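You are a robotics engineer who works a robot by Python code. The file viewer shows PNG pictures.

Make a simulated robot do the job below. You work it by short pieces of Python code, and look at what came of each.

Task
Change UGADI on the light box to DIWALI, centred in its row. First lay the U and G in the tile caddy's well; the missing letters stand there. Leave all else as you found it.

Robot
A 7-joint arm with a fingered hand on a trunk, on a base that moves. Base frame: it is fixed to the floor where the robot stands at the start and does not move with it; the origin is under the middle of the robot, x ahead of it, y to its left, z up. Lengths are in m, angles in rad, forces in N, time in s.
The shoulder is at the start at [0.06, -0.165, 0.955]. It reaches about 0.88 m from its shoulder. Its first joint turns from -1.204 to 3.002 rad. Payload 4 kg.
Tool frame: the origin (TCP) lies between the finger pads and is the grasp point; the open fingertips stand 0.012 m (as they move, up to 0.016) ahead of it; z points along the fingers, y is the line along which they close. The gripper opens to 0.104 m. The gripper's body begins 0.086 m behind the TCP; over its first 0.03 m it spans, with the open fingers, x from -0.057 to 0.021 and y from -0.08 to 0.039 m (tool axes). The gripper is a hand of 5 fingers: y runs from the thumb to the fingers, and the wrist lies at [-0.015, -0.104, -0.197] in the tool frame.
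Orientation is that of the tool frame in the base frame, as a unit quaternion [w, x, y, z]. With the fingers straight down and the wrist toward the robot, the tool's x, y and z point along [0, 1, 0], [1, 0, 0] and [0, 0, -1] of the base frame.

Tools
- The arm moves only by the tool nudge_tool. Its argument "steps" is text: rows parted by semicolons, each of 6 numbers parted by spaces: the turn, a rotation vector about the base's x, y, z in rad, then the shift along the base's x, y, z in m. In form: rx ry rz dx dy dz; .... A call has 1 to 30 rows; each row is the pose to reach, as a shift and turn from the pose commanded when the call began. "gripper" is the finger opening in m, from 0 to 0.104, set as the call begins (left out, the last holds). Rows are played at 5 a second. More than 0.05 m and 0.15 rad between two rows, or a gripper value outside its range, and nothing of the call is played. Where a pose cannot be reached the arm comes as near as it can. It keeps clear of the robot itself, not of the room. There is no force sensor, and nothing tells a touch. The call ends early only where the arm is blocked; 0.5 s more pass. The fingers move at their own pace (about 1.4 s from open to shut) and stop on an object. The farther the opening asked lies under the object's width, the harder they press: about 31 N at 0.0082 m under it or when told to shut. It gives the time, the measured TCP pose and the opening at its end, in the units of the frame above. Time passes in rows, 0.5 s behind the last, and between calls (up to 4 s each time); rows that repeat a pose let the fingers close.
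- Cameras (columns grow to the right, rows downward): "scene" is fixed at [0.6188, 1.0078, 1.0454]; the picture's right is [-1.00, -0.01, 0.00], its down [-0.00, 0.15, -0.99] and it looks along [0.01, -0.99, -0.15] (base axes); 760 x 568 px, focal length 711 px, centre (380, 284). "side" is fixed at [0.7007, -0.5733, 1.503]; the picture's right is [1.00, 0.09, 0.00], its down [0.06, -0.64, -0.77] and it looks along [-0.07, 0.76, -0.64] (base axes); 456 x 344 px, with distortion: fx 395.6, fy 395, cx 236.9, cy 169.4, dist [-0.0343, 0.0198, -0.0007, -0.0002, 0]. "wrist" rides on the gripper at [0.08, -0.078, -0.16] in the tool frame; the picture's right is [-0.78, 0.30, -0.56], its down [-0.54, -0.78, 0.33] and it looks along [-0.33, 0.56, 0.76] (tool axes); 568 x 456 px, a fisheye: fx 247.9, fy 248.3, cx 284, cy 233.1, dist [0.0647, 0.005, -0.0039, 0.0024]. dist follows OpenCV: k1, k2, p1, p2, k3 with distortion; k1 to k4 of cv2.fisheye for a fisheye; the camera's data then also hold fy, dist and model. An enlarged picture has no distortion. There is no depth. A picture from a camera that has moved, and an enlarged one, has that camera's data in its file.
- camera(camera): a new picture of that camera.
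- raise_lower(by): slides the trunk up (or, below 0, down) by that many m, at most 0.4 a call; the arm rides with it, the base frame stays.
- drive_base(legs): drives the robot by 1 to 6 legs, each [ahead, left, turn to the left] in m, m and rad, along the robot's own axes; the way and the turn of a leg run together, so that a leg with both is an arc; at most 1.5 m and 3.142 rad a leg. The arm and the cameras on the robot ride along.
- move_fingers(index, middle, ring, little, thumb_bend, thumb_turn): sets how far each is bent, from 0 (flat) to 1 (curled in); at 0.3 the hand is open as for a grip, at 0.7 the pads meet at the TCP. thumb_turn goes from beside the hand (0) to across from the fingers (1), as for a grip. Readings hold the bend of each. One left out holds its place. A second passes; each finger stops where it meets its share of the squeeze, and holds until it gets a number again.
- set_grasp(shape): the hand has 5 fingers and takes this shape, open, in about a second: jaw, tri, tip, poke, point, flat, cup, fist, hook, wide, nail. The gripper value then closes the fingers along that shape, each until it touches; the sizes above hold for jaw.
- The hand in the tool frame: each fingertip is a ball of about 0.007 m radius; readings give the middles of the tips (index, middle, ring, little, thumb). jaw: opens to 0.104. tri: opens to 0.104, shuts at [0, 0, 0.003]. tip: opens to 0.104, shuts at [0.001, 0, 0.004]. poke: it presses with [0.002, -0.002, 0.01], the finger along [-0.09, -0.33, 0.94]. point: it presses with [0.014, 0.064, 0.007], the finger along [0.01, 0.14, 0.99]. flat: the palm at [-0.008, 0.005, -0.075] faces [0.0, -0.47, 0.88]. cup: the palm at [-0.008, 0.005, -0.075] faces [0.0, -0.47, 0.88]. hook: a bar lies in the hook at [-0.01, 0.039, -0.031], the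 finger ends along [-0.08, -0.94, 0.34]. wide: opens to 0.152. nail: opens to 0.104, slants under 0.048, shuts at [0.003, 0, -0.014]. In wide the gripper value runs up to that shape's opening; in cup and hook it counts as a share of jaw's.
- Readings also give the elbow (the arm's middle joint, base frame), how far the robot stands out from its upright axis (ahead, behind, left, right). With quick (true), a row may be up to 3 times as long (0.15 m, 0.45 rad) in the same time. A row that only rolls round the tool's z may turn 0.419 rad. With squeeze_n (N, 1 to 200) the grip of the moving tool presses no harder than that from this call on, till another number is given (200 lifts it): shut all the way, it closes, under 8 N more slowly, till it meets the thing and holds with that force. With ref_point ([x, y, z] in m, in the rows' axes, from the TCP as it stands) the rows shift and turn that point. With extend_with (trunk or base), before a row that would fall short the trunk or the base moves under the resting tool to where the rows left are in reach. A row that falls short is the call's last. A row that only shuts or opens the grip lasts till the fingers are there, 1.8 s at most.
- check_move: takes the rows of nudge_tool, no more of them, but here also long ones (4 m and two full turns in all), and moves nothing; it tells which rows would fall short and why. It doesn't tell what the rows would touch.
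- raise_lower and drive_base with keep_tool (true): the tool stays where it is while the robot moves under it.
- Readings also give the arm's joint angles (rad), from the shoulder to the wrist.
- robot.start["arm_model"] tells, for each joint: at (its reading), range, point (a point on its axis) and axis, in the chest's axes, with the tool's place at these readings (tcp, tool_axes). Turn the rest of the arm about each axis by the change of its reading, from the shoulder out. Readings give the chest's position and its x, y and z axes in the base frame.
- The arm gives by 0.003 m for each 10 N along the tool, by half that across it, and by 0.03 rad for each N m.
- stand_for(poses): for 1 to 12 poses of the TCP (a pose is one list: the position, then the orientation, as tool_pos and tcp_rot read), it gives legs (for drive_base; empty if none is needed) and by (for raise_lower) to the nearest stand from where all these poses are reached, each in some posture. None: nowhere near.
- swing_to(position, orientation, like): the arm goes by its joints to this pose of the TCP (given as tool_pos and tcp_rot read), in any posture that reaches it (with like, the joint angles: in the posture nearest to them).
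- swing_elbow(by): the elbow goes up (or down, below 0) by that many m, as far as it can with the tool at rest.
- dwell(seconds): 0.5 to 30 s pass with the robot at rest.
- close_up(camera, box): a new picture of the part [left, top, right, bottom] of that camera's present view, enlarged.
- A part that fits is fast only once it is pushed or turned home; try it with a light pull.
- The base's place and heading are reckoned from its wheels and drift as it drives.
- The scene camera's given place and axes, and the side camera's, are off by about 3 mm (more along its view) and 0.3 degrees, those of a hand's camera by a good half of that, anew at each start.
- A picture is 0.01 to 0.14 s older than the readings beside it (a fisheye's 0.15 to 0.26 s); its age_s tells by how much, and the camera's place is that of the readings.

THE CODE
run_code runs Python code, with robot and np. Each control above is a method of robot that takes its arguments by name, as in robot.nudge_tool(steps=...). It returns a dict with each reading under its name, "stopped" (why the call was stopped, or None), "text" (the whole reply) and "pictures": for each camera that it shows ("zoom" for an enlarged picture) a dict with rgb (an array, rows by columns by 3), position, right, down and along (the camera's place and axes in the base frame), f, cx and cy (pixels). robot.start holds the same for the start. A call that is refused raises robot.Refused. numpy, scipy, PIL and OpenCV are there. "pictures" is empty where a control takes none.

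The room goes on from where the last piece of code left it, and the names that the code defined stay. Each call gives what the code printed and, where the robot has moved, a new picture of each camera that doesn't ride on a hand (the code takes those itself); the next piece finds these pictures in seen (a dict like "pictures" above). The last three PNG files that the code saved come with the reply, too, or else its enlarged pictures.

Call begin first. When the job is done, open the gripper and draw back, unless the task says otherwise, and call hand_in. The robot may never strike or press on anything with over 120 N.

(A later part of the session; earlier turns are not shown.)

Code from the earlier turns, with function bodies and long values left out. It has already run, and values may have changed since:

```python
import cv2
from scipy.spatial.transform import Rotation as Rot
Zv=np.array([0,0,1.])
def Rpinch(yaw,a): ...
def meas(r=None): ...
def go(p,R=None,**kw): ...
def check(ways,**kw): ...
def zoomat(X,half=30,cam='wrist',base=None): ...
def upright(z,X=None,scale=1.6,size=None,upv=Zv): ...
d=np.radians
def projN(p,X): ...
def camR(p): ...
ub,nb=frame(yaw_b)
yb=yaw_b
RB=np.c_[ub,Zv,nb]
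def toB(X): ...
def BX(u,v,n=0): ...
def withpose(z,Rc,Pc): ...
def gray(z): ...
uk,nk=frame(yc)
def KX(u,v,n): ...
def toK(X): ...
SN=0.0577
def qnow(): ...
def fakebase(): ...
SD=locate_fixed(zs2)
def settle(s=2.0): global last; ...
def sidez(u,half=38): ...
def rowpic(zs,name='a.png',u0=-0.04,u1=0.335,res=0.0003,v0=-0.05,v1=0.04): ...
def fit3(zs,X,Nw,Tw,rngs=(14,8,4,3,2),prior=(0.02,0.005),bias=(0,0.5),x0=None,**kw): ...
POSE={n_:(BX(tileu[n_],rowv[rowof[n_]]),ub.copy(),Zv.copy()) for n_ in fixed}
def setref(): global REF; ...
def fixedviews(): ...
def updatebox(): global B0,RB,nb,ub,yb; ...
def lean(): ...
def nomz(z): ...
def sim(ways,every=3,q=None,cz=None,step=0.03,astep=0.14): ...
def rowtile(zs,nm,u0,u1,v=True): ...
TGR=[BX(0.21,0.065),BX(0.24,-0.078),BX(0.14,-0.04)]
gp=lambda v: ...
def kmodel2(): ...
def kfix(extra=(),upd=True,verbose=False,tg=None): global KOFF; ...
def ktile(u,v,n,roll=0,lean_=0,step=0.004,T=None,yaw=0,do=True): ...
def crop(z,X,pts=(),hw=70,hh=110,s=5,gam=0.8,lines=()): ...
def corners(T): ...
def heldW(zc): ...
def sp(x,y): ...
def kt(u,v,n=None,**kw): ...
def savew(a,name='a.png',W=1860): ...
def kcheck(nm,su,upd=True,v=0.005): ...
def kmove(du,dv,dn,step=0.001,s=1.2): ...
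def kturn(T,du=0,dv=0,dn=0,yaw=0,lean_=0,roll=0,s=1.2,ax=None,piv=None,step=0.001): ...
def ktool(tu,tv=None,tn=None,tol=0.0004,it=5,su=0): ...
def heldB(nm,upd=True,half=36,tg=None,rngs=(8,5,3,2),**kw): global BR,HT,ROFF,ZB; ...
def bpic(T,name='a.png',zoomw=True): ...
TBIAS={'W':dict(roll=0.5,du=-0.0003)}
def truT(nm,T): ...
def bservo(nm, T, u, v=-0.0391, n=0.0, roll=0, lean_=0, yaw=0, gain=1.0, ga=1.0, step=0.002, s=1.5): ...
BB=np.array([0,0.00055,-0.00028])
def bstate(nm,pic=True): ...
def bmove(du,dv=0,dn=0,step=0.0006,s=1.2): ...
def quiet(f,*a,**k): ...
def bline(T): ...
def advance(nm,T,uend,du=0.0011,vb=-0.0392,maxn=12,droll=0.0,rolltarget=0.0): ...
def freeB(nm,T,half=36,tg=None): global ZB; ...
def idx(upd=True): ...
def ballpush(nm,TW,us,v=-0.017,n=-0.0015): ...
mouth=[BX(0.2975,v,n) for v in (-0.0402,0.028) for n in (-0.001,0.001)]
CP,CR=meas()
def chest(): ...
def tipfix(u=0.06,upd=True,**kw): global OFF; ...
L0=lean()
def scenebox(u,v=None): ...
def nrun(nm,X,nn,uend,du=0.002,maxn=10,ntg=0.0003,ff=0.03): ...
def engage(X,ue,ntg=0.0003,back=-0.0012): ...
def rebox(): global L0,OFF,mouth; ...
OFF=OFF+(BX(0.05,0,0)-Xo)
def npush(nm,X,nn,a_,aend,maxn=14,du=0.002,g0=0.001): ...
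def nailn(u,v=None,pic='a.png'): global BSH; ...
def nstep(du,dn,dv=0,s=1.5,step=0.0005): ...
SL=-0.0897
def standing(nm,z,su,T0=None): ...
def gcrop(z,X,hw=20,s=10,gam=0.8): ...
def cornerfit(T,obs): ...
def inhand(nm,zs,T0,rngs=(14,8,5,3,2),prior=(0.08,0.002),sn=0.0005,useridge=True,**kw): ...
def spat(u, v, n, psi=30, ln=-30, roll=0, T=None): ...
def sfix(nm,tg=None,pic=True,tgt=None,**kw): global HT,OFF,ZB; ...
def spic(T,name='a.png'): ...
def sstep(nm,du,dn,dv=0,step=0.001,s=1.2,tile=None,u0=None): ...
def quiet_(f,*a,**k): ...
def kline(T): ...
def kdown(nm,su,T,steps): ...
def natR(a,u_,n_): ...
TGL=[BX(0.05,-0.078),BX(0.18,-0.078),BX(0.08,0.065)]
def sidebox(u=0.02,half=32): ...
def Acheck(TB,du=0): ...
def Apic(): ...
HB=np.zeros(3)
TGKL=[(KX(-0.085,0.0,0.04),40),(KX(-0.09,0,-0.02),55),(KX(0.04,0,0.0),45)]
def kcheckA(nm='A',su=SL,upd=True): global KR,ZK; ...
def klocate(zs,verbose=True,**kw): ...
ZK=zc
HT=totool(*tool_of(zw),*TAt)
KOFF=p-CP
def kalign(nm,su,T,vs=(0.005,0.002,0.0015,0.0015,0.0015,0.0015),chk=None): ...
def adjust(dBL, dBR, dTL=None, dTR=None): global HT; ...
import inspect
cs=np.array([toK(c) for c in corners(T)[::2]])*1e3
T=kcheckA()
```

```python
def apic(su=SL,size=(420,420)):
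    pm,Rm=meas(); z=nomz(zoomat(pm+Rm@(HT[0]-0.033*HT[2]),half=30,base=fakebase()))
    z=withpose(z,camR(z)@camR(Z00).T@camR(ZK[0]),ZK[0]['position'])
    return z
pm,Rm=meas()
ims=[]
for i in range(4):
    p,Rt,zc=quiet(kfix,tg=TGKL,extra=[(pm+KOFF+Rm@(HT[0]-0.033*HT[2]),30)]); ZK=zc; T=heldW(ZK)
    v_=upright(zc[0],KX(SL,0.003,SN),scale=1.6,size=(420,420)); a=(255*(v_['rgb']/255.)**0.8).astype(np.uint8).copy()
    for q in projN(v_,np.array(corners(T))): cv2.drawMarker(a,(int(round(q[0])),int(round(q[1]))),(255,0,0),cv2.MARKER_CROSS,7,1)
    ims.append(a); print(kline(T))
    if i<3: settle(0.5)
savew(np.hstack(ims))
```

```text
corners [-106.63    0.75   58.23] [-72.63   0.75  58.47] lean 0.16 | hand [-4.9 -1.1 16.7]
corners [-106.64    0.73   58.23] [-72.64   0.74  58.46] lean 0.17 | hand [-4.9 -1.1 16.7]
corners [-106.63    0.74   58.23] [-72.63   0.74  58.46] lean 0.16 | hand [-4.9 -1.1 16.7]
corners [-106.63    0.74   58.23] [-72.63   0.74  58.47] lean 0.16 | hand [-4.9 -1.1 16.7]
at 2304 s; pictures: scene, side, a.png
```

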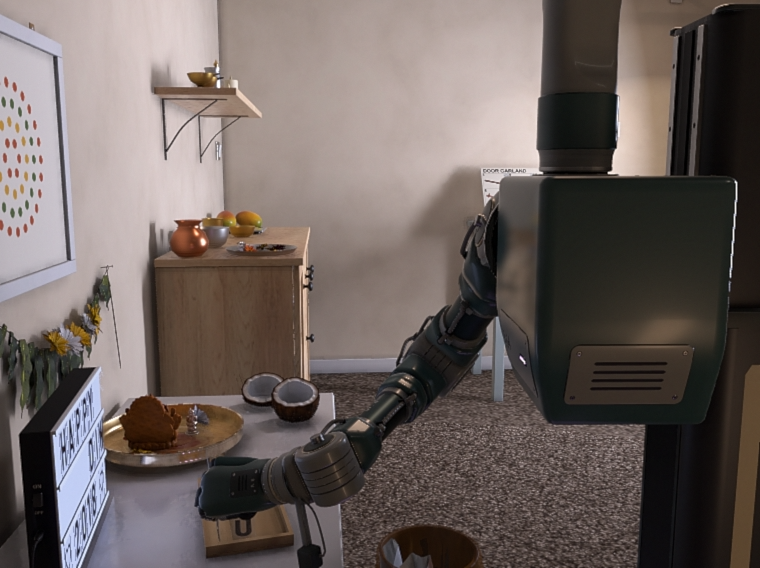

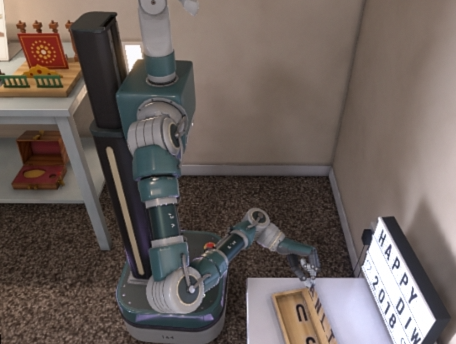

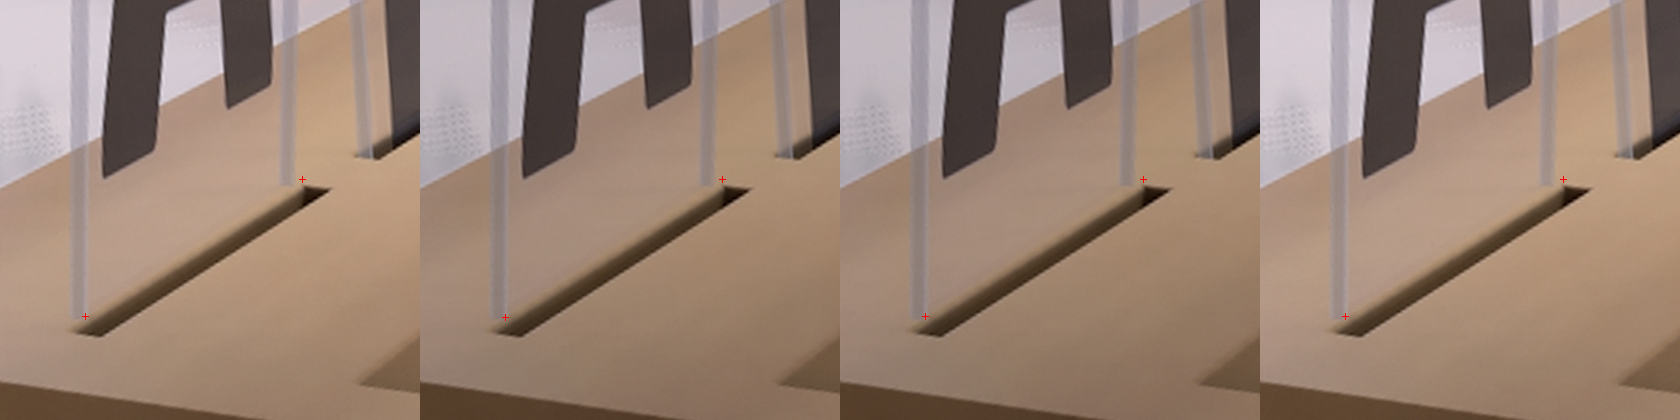

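```python
kmove(0,0.0008,-0.0008); T=kcheckA()
```

```text
tool K [-105.19   40.65   57.27] rot [ 2.9  2.  -3.6] n 450 462 0.2 KOFF [ 2.9  6.8 -0.5]
corners [-106.01    1.23   57.47] [-72.01   1.24  57.69] lean 0.21 | hand [-4.9 -1.1 16.7]
at 2305 s; pictures: scene, side, a.png
```

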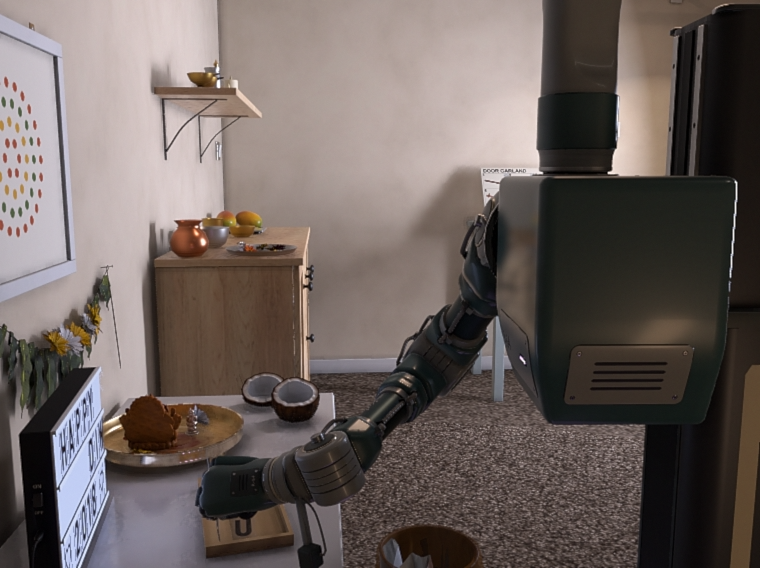

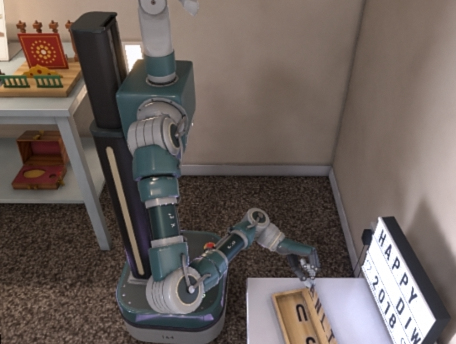

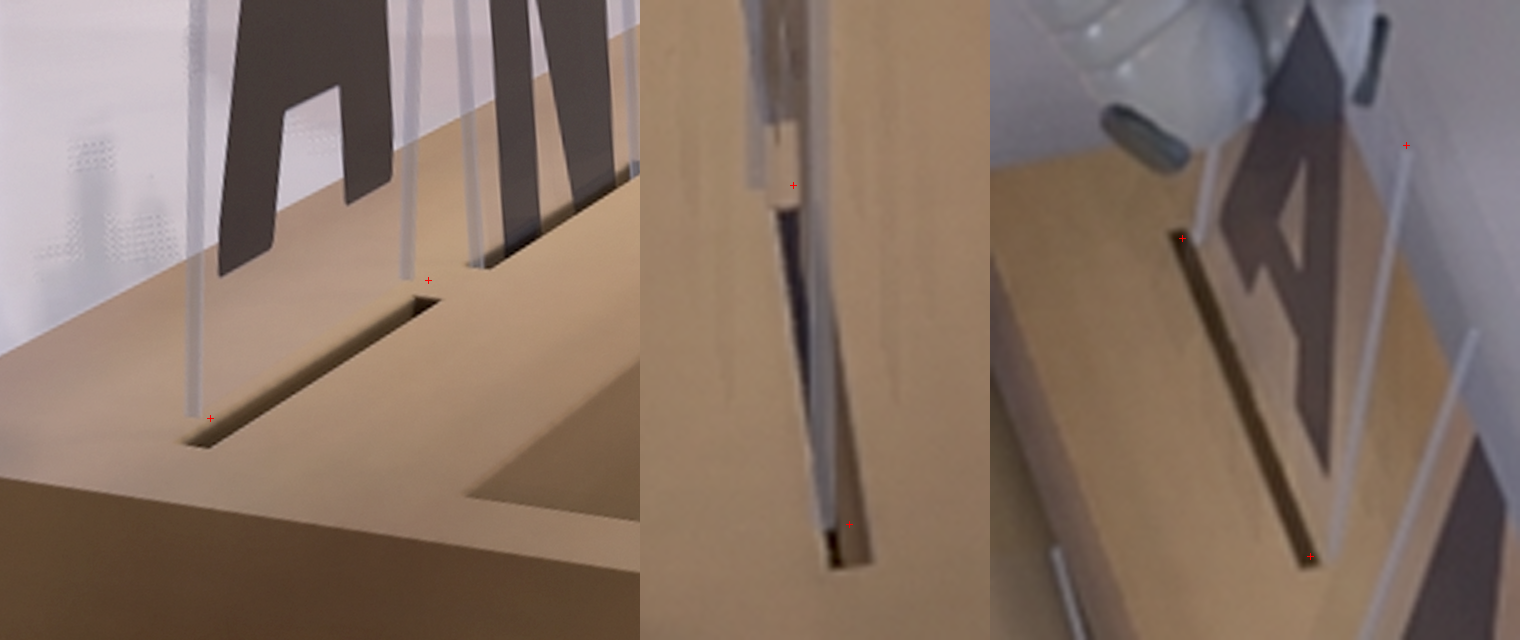

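```python
T=adjust([0.4,0.1,1.15],[0.4,0.1,1.6],[-0.2,0,-0.7],[-0.2,0,-0.2]); print(kline(T))
kturn(T,-0.0007,-0.0003,-0.0009,yaw=-1.1,s=1.4); T=kcheckA()
```

```text
corners [-105.68    1.17   58.61] [-71.68   1.43  59.3 ] lean -1.38 | hand [-5.  -0.6 16.8]
tool K [-105.66   41.03   56.86] rot [4.2 2.4 7.1] n 463 473 0.23 KOFF [3.1 6.6 0.2]
corners [-106.18    1.55   58.2 ] [-72.19   1.76  58.6 ] lean -1.38 | hand [-5.  -0.6 16.8]
at 2307 s; pictures: scene, side, a.png
```

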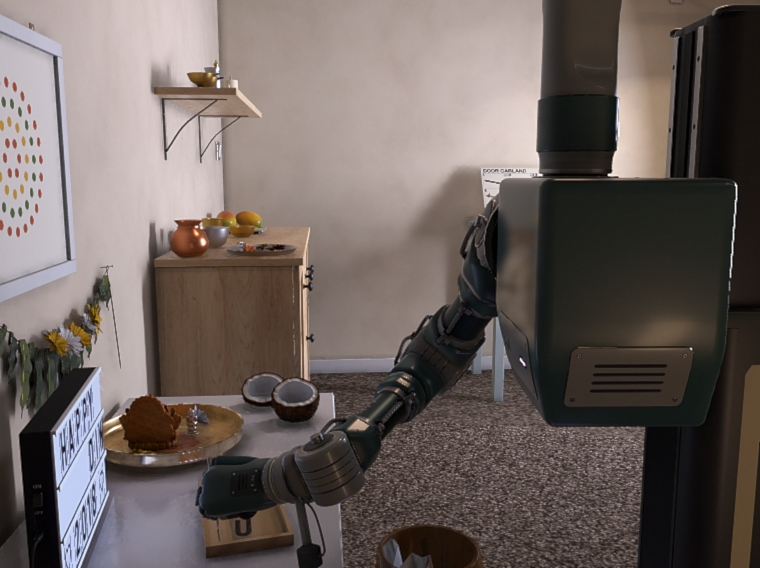

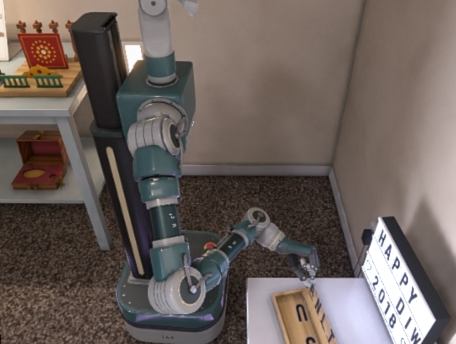

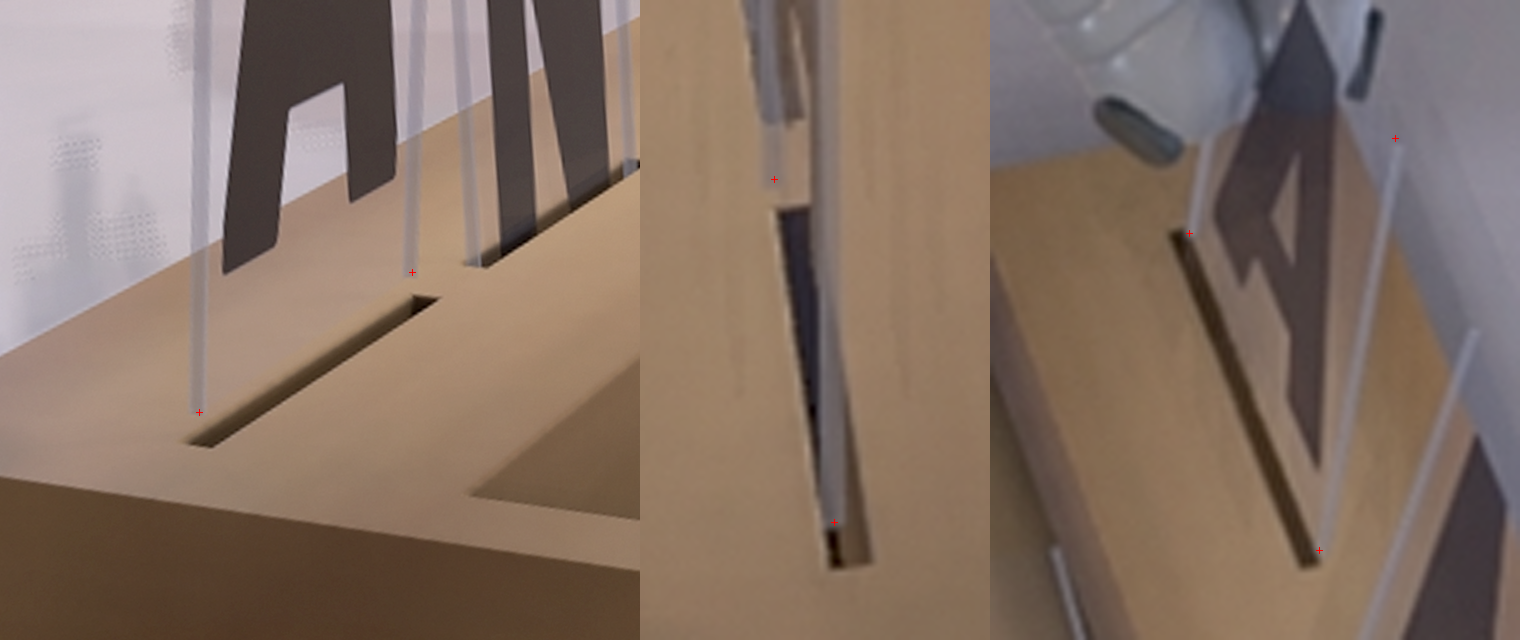

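```python
kturn(T,-0.0003,-0.0007,-0.0005,yaw=-0.5,s=1.4); T=kcheckA()
```

```text
tool K [-106.15   39.45   56.46] rot [5.2 3.2 7. ] n 472 478 0.21 KOFF [ 3.   6.7 -0.7]
corners [-106.71   -0.03   57.79] [-72.71   0.15  57.89] lean -1.34 | hand [-5.  -0.6 16.8]
at 2309 s; pictures: scene, side, a.png
```

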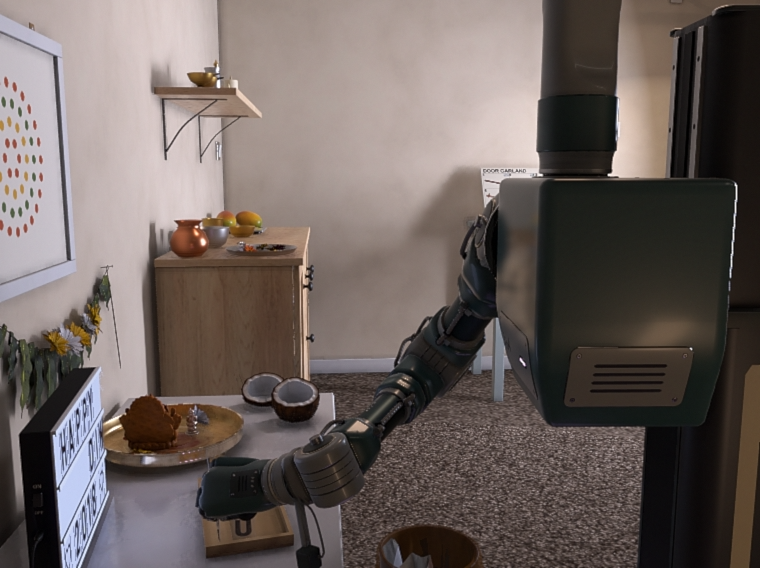

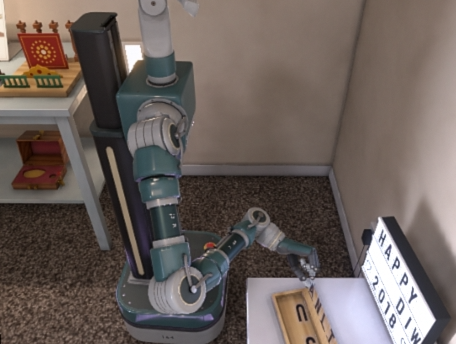

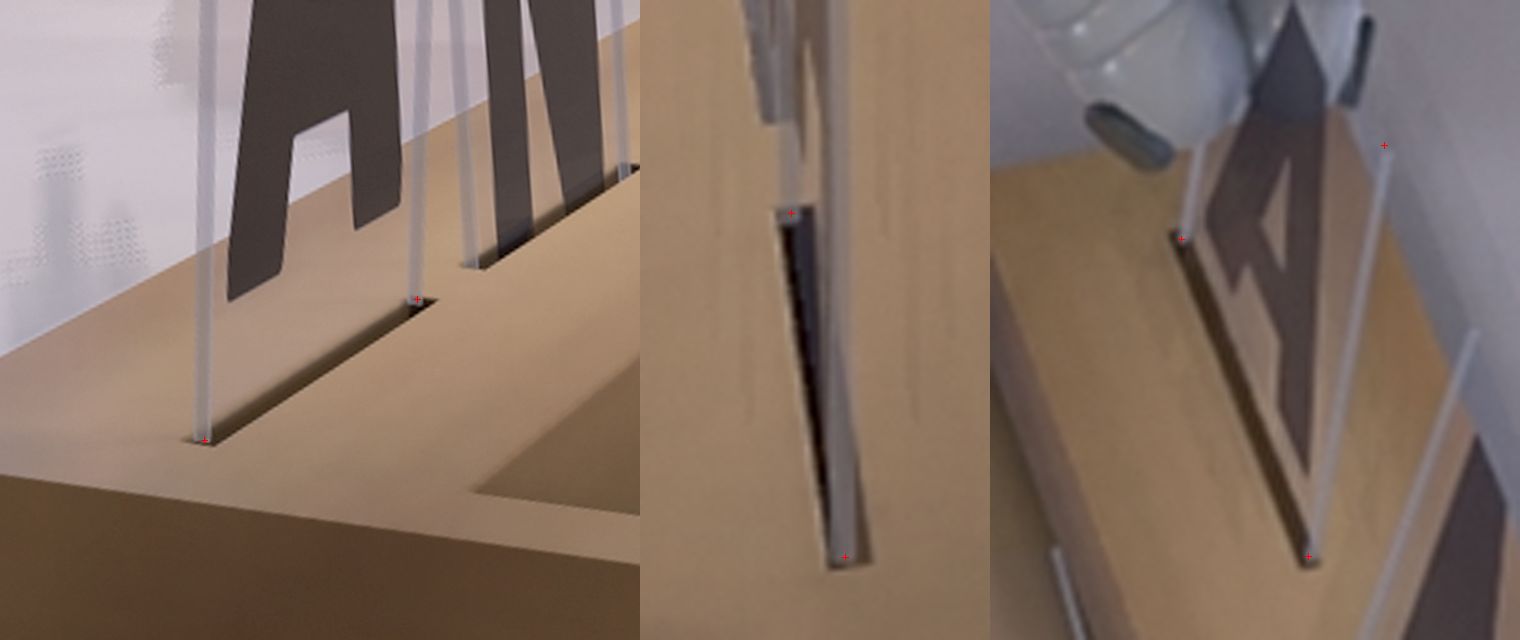

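```python
kmove(0,-0.003,0.0,s=1.0); T=kcheckA()
```

```text
tool K [-106.77   37.14   56.81] rot [5.7 3.2 7.4] n 457 467 0.26 KOFF [3.2 7.4 0. ]
corners [-107.35   -2.34   58.14] [-73.35  -2.18  58.25] lean -1.35 | hand [-5.  -0.6 16.8]
at 2311 s; pictures: scene, side, a.png
```

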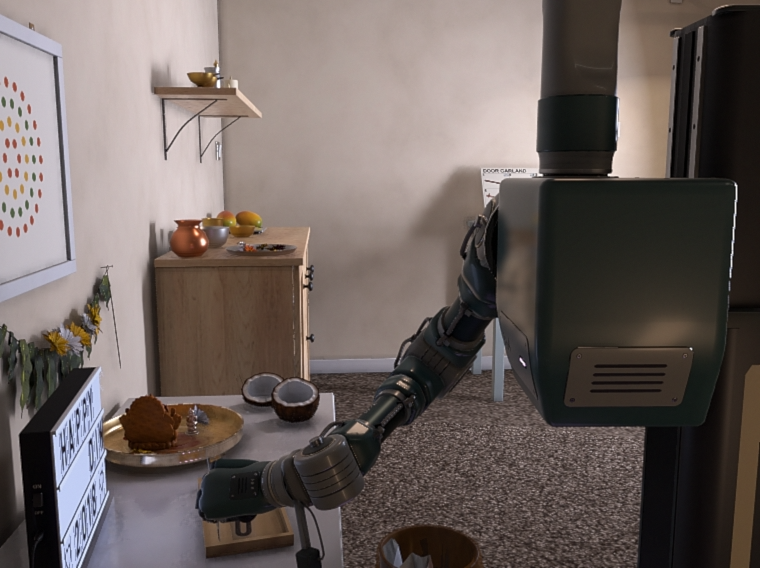

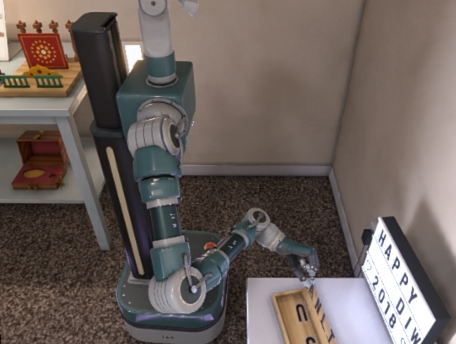

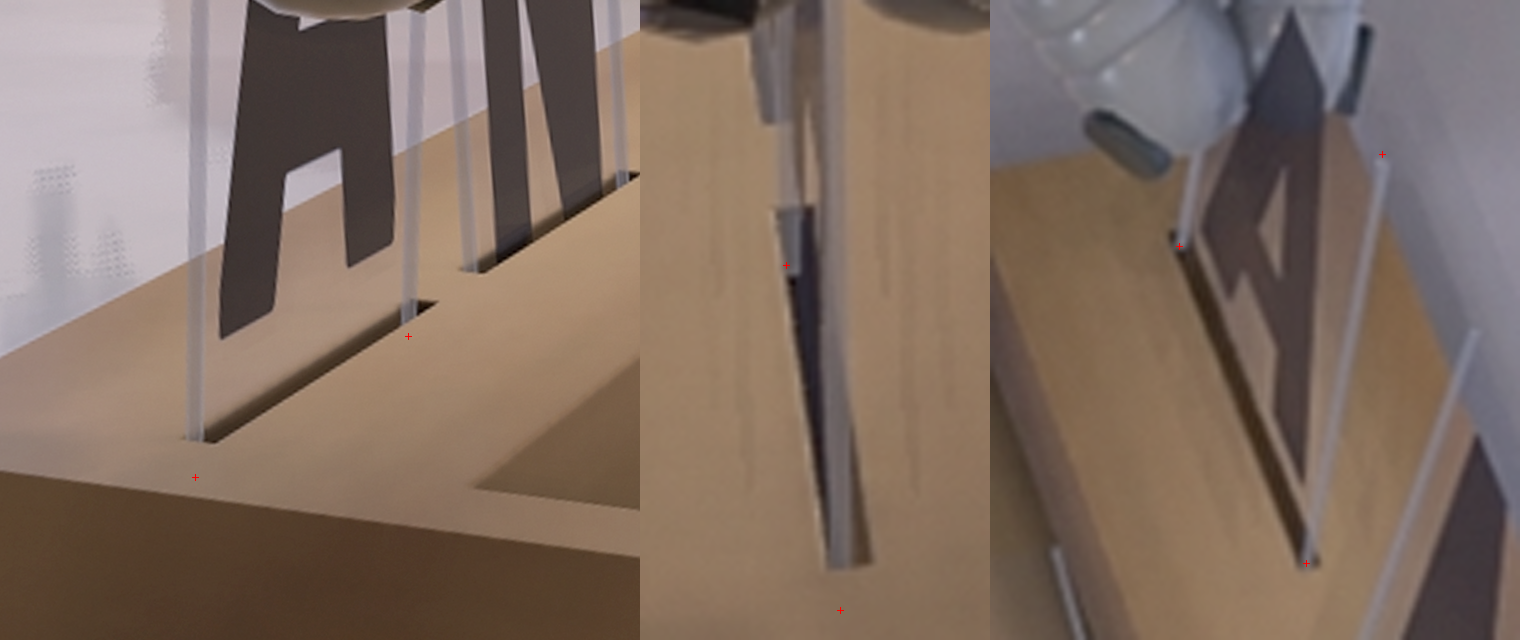

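```python
kmove(0.0007,-0.004,-0.0003,s=1.0); T=kcheckA()
kmove(0.0003,-0.005,0.0,s=1.0); T=kcheckA()
```

```text
tool K [-104.95   32.64   55.74] rot [5.2 4.2 7.1] n 447 468 0.3 KOFF [ 2.7  6.1 -0.5]
corners [-105.52   -6.84   57.03] [-71.52  -6.68  57.14] lean -1.28 | hand [-5.  -0.6 16.8]
tool K [-104.86   27.84   56.19] rot [5.3 4.  7.3] n 453 459 0.23 KOFF [ 3.1  6.5 -0.3]
corners [-105.44  -11.64   57.49] [-71.44 -11.48  57.6 ] lean -1.30 | hand [-5.  -0.6 16.8]
at 2316 s; pictures: scene, side, a.png
```

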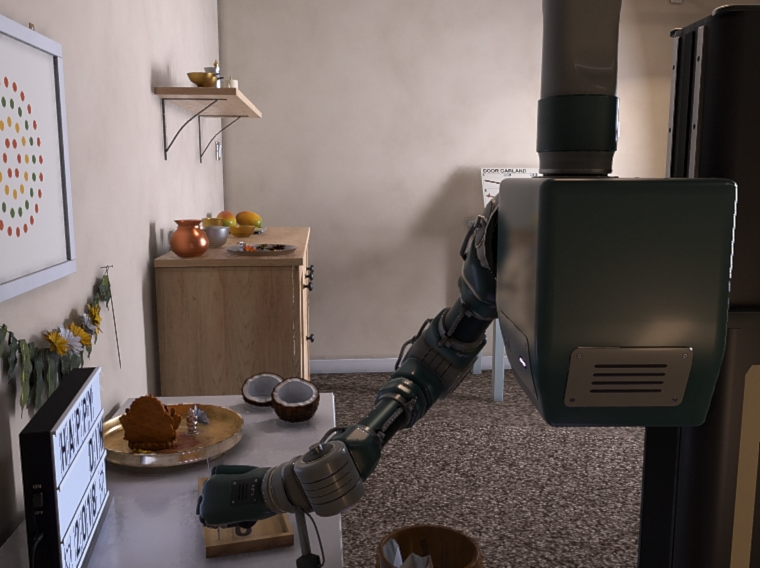

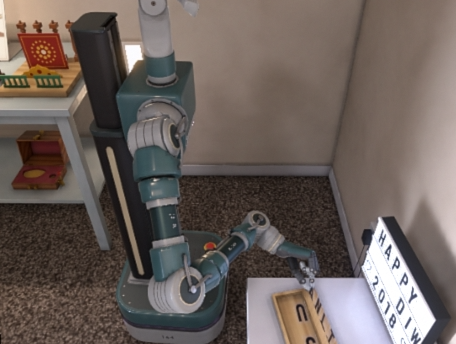

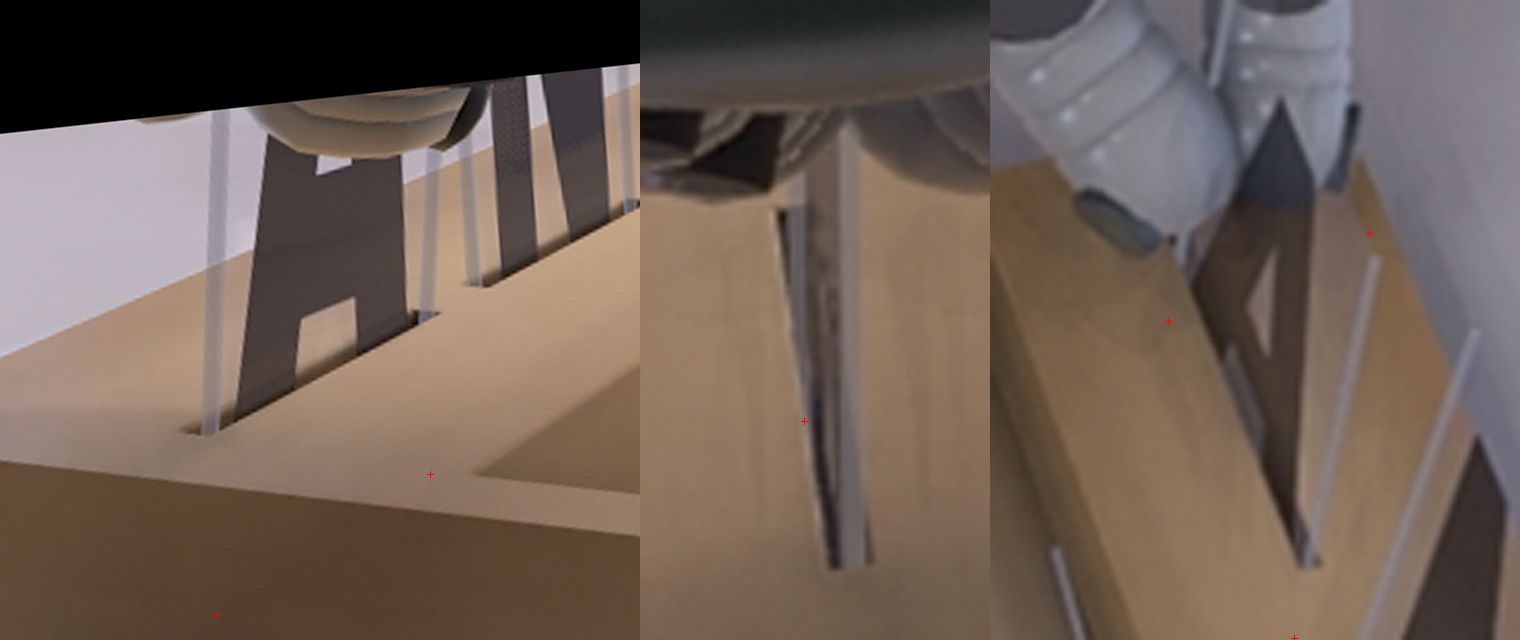

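```python
go(CP,CR,gripper=0.012,quiet=True); settle(0.8)
kmove(-0.02,0.003,0,step=0.003,s=0.5); kmove(-0.02,0.06,-0.01,step=0.01,s=0.8)
KLO={}
s=withpose(zoomat(KX(-0.02,0.03,SN),half=90,cam='side'),*SD); savew(s['rgb'])
```

```text
at 2323 s; pictures: scene, side, a.png
```

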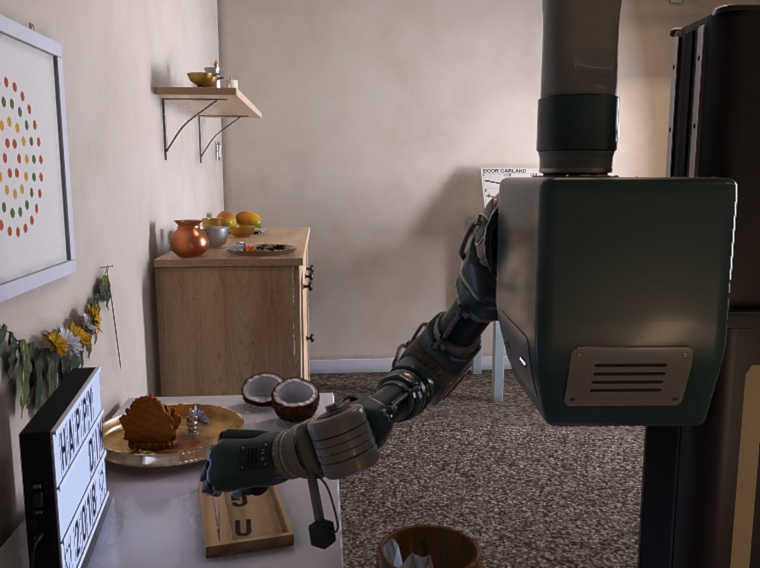

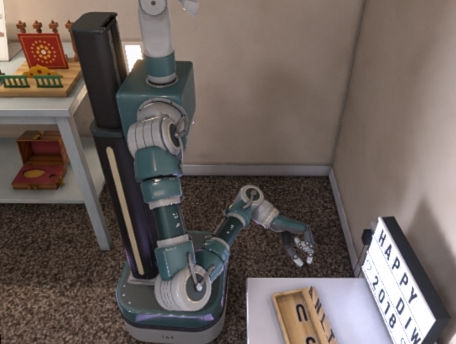

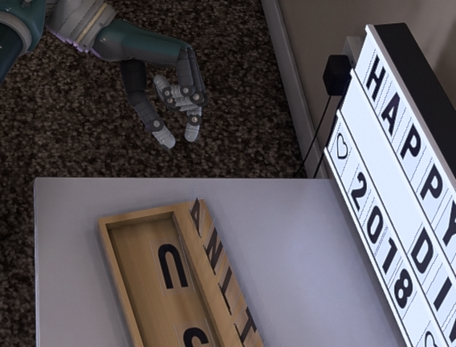

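```python
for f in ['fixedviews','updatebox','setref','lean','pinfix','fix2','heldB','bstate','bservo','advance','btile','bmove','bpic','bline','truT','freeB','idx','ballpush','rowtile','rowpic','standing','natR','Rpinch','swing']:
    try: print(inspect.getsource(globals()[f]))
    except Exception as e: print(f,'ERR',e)
print('TGR',[(toB(x).round(4),h) for x,h in TGR]); print('TGL',[(toB(x).round(4),h) for x,h in TGL]); print(POSE.keys()); print(TBIAS,BB,HB)
```

```text
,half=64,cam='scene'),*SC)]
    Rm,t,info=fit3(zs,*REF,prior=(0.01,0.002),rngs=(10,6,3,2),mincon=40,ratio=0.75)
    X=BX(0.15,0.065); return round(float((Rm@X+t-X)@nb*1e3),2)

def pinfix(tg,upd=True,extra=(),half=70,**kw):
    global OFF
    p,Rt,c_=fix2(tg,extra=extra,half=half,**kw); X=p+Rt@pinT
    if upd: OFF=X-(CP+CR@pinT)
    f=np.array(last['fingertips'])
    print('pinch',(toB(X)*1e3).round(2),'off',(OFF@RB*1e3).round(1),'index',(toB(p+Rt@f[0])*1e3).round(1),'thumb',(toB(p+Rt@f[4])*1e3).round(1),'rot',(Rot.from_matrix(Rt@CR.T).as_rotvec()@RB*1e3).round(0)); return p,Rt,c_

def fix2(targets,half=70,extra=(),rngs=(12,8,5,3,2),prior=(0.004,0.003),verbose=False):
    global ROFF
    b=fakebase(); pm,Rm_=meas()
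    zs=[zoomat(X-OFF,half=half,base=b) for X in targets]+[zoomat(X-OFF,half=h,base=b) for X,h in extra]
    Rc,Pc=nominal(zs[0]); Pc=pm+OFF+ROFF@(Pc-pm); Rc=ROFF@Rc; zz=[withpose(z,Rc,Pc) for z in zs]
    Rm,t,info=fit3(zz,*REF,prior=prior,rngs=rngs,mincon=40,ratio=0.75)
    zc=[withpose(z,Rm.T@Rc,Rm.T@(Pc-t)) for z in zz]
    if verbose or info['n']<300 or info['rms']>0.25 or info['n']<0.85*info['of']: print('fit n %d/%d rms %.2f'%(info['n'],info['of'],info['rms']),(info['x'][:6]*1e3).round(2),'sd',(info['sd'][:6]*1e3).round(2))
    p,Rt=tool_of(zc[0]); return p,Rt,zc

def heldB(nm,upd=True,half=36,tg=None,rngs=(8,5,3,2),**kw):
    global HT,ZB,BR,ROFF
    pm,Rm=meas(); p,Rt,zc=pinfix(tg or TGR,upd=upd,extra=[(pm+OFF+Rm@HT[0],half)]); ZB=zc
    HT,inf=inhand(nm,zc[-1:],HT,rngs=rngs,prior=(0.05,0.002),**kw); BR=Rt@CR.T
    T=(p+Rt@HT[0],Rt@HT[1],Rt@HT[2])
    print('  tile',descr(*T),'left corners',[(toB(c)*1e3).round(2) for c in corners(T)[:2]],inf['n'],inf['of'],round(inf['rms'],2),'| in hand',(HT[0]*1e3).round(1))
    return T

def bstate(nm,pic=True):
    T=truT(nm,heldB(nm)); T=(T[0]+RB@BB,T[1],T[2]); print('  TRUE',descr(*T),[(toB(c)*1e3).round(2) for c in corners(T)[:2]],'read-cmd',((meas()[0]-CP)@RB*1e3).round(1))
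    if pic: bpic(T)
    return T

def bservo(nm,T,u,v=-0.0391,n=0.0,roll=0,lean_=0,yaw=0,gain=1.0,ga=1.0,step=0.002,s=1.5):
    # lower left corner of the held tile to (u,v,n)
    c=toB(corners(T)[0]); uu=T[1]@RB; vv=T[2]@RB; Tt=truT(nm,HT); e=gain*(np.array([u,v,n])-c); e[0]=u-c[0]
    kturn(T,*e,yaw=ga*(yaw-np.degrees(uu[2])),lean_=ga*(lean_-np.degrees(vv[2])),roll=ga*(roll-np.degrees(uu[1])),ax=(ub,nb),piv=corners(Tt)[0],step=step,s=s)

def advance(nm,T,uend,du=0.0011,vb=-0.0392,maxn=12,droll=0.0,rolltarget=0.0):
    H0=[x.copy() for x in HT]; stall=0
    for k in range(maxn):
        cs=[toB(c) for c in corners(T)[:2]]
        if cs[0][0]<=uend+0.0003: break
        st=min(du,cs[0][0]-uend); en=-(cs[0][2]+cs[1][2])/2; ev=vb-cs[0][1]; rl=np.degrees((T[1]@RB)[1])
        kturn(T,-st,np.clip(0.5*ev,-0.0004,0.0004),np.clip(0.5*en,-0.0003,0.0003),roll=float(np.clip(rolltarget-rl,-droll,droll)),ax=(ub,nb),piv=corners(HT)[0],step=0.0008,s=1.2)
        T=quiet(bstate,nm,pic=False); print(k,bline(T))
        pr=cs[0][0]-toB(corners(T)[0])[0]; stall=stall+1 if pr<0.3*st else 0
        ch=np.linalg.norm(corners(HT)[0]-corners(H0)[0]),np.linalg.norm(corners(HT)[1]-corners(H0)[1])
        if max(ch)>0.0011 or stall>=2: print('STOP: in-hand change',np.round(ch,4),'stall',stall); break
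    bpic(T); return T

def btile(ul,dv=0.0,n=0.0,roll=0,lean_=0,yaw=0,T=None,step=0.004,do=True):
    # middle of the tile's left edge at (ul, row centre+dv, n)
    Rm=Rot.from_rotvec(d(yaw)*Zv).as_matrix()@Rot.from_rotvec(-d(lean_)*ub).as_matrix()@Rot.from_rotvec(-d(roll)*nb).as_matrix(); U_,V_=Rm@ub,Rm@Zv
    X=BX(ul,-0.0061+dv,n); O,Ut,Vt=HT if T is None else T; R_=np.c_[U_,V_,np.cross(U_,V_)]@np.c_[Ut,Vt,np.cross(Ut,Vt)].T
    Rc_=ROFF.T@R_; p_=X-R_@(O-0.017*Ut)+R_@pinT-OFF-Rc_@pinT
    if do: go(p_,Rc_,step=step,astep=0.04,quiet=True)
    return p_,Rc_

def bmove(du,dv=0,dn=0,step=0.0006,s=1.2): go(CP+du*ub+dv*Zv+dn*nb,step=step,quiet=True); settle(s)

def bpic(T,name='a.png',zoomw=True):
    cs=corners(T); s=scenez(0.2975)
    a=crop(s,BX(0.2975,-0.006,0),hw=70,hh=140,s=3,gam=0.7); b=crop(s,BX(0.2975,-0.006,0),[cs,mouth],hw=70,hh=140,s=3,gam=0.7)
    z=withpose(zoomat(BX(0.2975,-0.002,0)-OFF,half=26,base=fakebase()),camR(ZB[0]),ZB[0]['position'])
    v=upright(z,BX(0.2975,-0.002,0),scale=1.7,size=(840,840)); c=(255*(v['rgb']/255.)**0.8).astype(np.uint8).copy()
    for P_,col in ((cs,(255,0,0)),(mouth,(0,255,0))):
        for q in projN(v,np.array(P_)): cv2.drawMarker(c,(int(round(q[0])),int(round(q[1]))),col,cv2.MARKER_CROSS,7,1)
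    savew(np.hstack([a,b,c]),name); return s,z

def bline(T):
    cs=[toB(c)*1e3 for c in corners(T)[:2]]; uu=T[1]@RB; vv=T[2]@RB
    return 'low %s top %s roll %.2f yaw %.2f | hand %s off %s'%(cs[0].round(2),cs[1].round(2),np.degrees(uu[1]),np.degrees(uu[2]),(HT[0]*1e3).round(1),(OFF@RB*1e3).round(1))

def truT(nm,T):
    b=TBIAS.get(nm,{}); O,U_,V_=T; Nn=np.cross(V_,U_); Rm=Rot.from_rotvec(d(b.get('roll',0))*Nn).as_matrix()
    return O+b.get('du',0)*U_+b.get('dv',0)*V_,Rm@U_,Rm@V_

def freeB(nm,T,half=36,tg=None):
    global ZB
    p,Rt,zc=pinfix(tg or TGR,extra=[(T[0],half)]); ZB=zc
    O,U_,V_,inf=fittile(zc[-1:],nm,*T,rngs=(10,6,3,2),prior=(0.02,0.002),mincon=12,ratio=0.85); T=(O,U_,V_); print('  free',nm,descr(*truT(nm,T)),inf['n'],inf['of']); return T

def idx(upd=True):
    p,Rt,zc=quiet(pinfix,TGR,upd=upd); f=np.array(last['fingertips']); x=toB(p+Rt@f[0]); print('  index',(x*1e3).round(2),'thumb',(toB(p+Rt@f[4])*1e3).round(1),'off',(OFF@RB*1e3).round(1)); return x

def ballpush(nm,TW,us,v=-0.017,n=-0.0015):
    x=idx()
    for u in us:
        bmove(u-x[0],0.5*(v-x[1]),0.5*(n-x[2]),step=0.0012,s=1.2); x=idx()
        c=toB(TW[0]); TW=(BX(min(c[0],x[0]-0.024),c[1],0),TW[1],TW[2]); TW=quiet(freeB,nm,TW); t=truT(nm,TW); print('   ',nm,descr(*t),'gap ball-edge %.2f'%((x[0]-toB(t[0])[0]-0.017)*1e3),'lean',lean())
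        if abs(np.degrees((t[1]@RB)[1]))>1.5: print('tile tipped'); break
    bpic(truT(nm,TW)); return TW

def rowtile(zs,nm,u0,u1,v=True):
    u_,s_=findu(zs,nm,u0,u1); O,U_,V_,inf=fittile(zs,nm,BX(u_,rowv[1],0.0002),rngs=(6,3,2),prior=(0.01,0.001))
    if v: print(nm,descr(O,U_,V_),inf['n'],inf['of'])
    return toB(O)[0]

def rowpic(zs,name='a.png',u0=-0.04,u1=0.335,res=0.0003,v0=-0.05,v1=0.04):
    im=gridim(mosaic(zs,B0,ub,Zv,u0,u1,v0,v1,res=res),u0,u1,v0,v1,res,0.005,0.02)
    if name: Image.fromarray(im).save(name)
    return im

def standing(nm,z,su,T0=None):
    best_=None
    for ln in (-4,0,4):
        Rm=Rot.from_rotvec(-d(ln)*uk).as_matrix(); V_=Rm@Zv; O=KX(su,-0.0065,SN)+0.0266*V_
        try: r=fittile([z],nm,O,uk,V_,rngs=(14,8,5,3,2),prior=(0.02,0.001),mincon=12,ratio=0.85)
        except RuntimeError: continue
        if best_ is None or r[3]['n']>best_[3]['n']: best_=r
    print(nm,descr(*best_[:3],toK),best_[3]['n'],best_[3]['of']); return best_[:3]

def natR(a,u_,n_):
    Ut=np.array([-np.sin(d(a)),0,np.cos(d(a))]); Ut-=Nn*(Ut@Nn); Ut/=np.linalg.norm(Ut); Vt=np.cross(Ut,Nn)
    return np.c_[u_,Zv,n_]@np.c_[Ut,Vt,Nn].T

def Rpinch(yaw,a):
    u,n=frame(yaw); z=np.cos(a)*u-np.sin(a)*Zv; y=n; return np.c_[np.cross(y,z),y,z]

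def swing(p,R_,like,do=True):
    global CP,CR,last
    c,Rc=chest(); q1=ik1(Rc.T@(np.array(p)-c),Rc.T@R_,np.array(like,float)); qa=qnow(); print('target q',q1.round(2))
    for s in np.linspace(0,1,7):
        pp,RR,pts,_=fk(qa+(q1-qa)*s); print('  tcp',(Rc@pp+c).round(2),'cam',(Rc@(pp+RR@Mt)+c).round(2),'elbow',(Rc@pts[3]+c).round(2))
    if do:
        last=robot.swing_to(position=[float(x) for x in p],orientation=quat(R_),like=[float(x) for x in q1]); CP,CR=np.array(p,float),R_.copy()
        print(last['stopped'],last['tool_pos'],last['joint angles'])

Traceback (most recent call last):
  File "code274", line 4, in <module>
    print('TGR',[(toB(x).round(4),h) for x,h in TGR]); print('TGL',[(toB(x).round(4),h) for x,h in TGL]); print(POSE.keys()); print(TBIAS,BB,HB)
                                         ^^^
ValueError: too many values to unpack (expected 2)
at 2323 s; pictures: none, as the robot has not moved
```

```python
print('TGR',[toB(x).round(4) for x in TGR]); print('TGL',[toB(x).round(4) for x in TGL]); print({k:toB(v[0]).round(4) for k,v in POSE.items()}); print(TBIAS,BB,HB)
```

```text
TGR [array([ 0.2102,  0.065 , -0.0019]), array([ 0.2402, -0.078 , -0.0012]), array([ 0.1402, -0.04  , -0.0036])]
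TGL [array([ 0.05 , -0.078, -0.   ]), array([ 0.18 , -0.078,  0.   ]), array([ 0.08 ,  0.065, -0.   ])]
{'H': array([ 0.0392,  0.065 , -0.0001]), 'A1': array([ 0.0818,  0.065 , -0.    ]), 'P1': array([ 0.1284,  0.0649, -0.0001]), 'P2': array([ 0.1754,  0.0649, -0.0001]), 'Y': array([ 0.2171,  0.0649, -0.    ]), 'h1': array([ 0.025 , -0.0786,  0.    ]), '2': array([ 0.0802, -0.0786,  0.0001]), '0': array([ 0.1236, -0.0785,  0.0001]), '1': array([ 0.1598, -0.0786,  0.    ]), '8': array([ 0.1973, -0.0786,  0.    ]), 'h2': array([ 0.2615, -0.0785,  0.    ])}
{'W': {'roll': 0.5, 'du': -0.0003}} [ 0.      0.0006 -0.0003] [0. 0. 0.]
at 2323 s; pictures: none, as the robot has not moved
```

```python
def rebox(us=(-0.001,0,0.001,0.002,0.003,0.004)):
    global L0,mouth,OFF
    zs=fixedviews(); XL=[BX(0,0,0),BX(0.3,0,0)]; gs=[gray(z) for z in zs]
    best_=None; c=REF[0].mean(0)
    for du in us:
      for a in np.arange(-0.002,0.0051,0.001):
        for b_ in np.arange(-0.002,0.0031,0.001):
            x0=np.zeros(7); x0[3:6]=(a+b_)/2*nb+du*ub; x0[2]=(b_-a)/0.3
            Rm=Rot.from_rotvec(x0[:3]).as_matrix(); Xs=(REF[0][::4]-c)@Rm.T+c+x0[3:6]; sc_=0
            for z,g in zip(zs,gs):
                H,W=g.shape; A=projN(z,Xs+0.001*REF[1][::4]).astype(int);B=projN(z,Xs-0.001*REF[1][::4]).astype(int)
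                ok=(A.min(1)>=0)&(B.min(1)>=0)&(A[:,0]<W)&(B[:,0]<W)&(A[:,1]<H)&(B[:,1]<H); sc_+=(g[A[ok,1],A[ok,0]]-g[B[ok,1],B[ok,0]]).sum()
            if best_ is None or sc_>best_[0]: best_=(sc_,x0,(du,a,b_))
    print('coarse',best_[2])
    Rm,t,info=fit3(zs,*REF,prior=(0.02,0.005),rngs=(6,4,3,2),mincon=40,ratio=0.75,x0=best_[1]); print('rigid',info['n'],info['of'],round(info['rms'],2),(info['x'][:6]*1e3).round(2))
    yaw=Rot.from_matrix(Rm).as_rotvec()[2]; sh=Rm@c+t-c; sh[2]=0; Rz=Rot.from_rotvec([0,0,yaw]).as_matrix()
    for k in POSE: O,U_,V_=POSE[k]; POSE[k]=(c+sh+Rz@(O-c),Rz@U_,Rz@V_)
    setref(); updatebox(); print('ends moved',[((BX(u,0,0)-x)@RB*1e3).round(2) for u,x in zip((0,0.3),XL)])
    mouth=[BX(0.2975,v,n) for v in (-0.0402,0.028) for n in (-0.001,0.001)]; L0=lean(); print('L0',L0); return zs
zs=rebox()
TGR=[BX(0.21,0.065),BX(0.24,-0.078),BX(0.14,-0.04)]; TGL=[BX(0.05,-0.078),BX(0.18,-0.078),BX(0.08,0.065)]
zz=[sidez(0.26),sidez(0.2)]
for nm,a,b in (('D',0.19,0.21),('I',0.23,0.255),('W',0.27,0.29)): rowtile(zz,nm,a,b)
savew(rowpic([sidez(0.26),sidez(0.15),sidez(0.05)],name=None))
```

```text
coarse (0.003, np.float64(0.002), np.float64(0.0))
rigid 5519 5609 0.26 [ 0.68 -0.25 -6.62  1.71 -3.06  0.05]
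box origin [1020.27  180.46  625.  ] yaw 11.581 resid 0.21
ends moved [array([3.34, 0.  , 1.93]), array([ 3.35,  0.  , -0.05])]
L0 0.1
D c [200.68  -4.09  -1.53] roll 0.19 yaw -0.22 lean -0.03 456 456
I c [242.5   -7.06  -0.08] roll -0.05 yaw 0.01 lean -0.06 240 240
W c [280.68  -7.01  -0.18] roll 0.45 yaw -0.90 lean -0.15 288 288
at 2323 s; pictures: a.png
```

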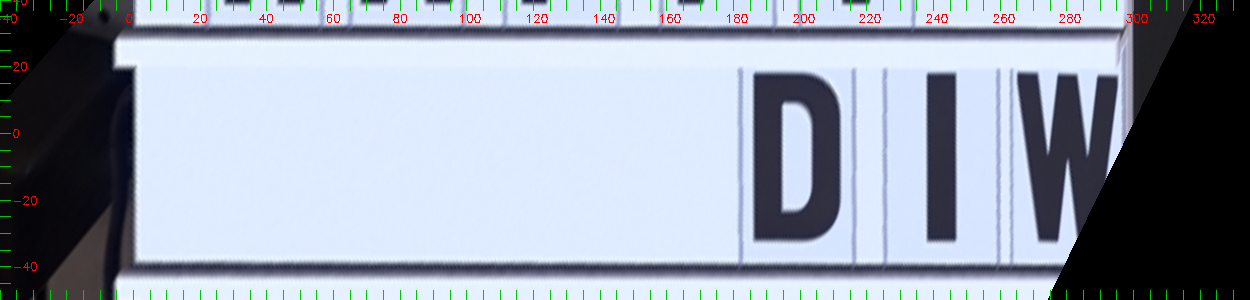

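```python
print(CP,toK(CP)); print(CR.round(2)); print(qnow())
ways=[(np.array([0.81,0.07,0.72]),CR),(np.array([0.80,-0.0,0.76]),Rpinch(yb,d(70))),(np.array([0.80,-0.05,0.76]),Rpinch(yb,d(70)))]
try: print(sim(ways))
except Exception as e: print('ERR',e)
print(check(ways))
```

```text
[0.8247 0.0998 0.6179] [-0.1396  0.0911  0.0414]
[[-0.04  0.94  0.33]
 [ 0.62  0.28 -0.73]
 [-0.78  0.18 -0.6 ]]
[ 0.335  0.822 -1.103  2.229 -0.541 -1.667  0.585]
0 [ 0.35  0.87 -1.07  2.31 -0.5  -1.69  0.56] el [ 0.54 -0.1   0.75] wr [0.66 0.2  0.75]
3 [ 0.41  0.98 -0.95  2.51 -0.33 -1.79  0.46] el [ 0.54 -0.12  0.78] wr [0.65 0.17 0.83]
fail at 4 [0.808 0.056 0.728]
[(array([0.821 , 0.0923, 0.6434]), array([[-0.038 ,  0.9421,  0.3331],
       [ 0.6249,  0.2825, -0.7278],
       [-0.7798,  0.1805, -0.5995]])), (array([0.8174, 0.0849, 0.6689]), array([[-0.038 ,  0.9421,  0.3331],
       [ 0.6249,  0.2825, -0.7278],
       [-0.7798,  0.1805, -0.5995]])), (array([0.8137, 0.0774, 0.6945]), array([[-0.038 ,  0.9421,  0.3331],
       [ 0.6249,  0.2825, -0.7278],
       [-0.7798,  0.1805, -0.5995]])), (array([0.81, 0.07, 0.72]), array([[-0.038 ,  0.9421,  0.3331],
       [ 0.6249,  0.2825, -0.7278],
       [-0.7798,  0.1805, -0.5995]])), (array([0.808, 0.056, 0.728]), array([[-0.0794,  0.9542,  0.2883],
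       [ 0.7005,  0.2592, -0.6649],
       [-0.7092,  0.1492, -0.689 ]])), (array([0.806, 0.042, 0.736]), array([[-0.1156,  0.9642,  0.2387],
       [ 0.7688,  0.2391, -0.5931],
       [-0.629 ,  0.115 , -0.7689]])), (array([0.804, 0.028, 0.744]), array([[-0.1462,  0.9718,  0.1851],
       [ 0.8288,  0.2225, -0.5135],
       [-0.5402,  0.0783, -0.8379]])), (array([0.802, 0.014, 0.752]), array([[-0.1707,  0.977 ,  0.1281],
       [ 0.8796,  0.2097, -0.427 ],
       [-0.4441,  0.0398, -0.8951]])), (array([0.8 , 0.  , 0.76]), array([[-0.1886,  0.9796,  0.0687],
       [ 0.9206,  0.2008, -0.3351],
       [-0.342 , -0.    , -0.9397]])), (array([ 0.8  , -0.025,  0.76 ]), array([[-0.1886,  0.9796,  0.0687],
       [ 0.9206,  0.2008, -0.3351],
       [-0.342 ,  0.    , -0.9397]])), (array([ 0.8 , -0.05,  0.76]), array([[-0.1886,  0.9796,  0.0687],
       [ 0.9206,  0.2008, -0.3351],
       [-0.342 ,  0.    , -0.9397]]))]
would fall short: row 2, 3, 4 (row 2: joint 4 at its end (1 is at the shoulder); short by 0.036 m and 0.262 rad; another posture of the arm reaches the last pose; with extend_with the robot looks for a place from which the rows are in reach)
fingertips at the last pose, as now bent (base frame): [[0.813, -0.048, 0.756], [0.795, -0.042, 0.807], [0.794, -0.056, 0.82], [0.795, -0.064, 0.831], [0.787, -0.054, 0.757]]
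at 2323 s; pictures: scene, side
```

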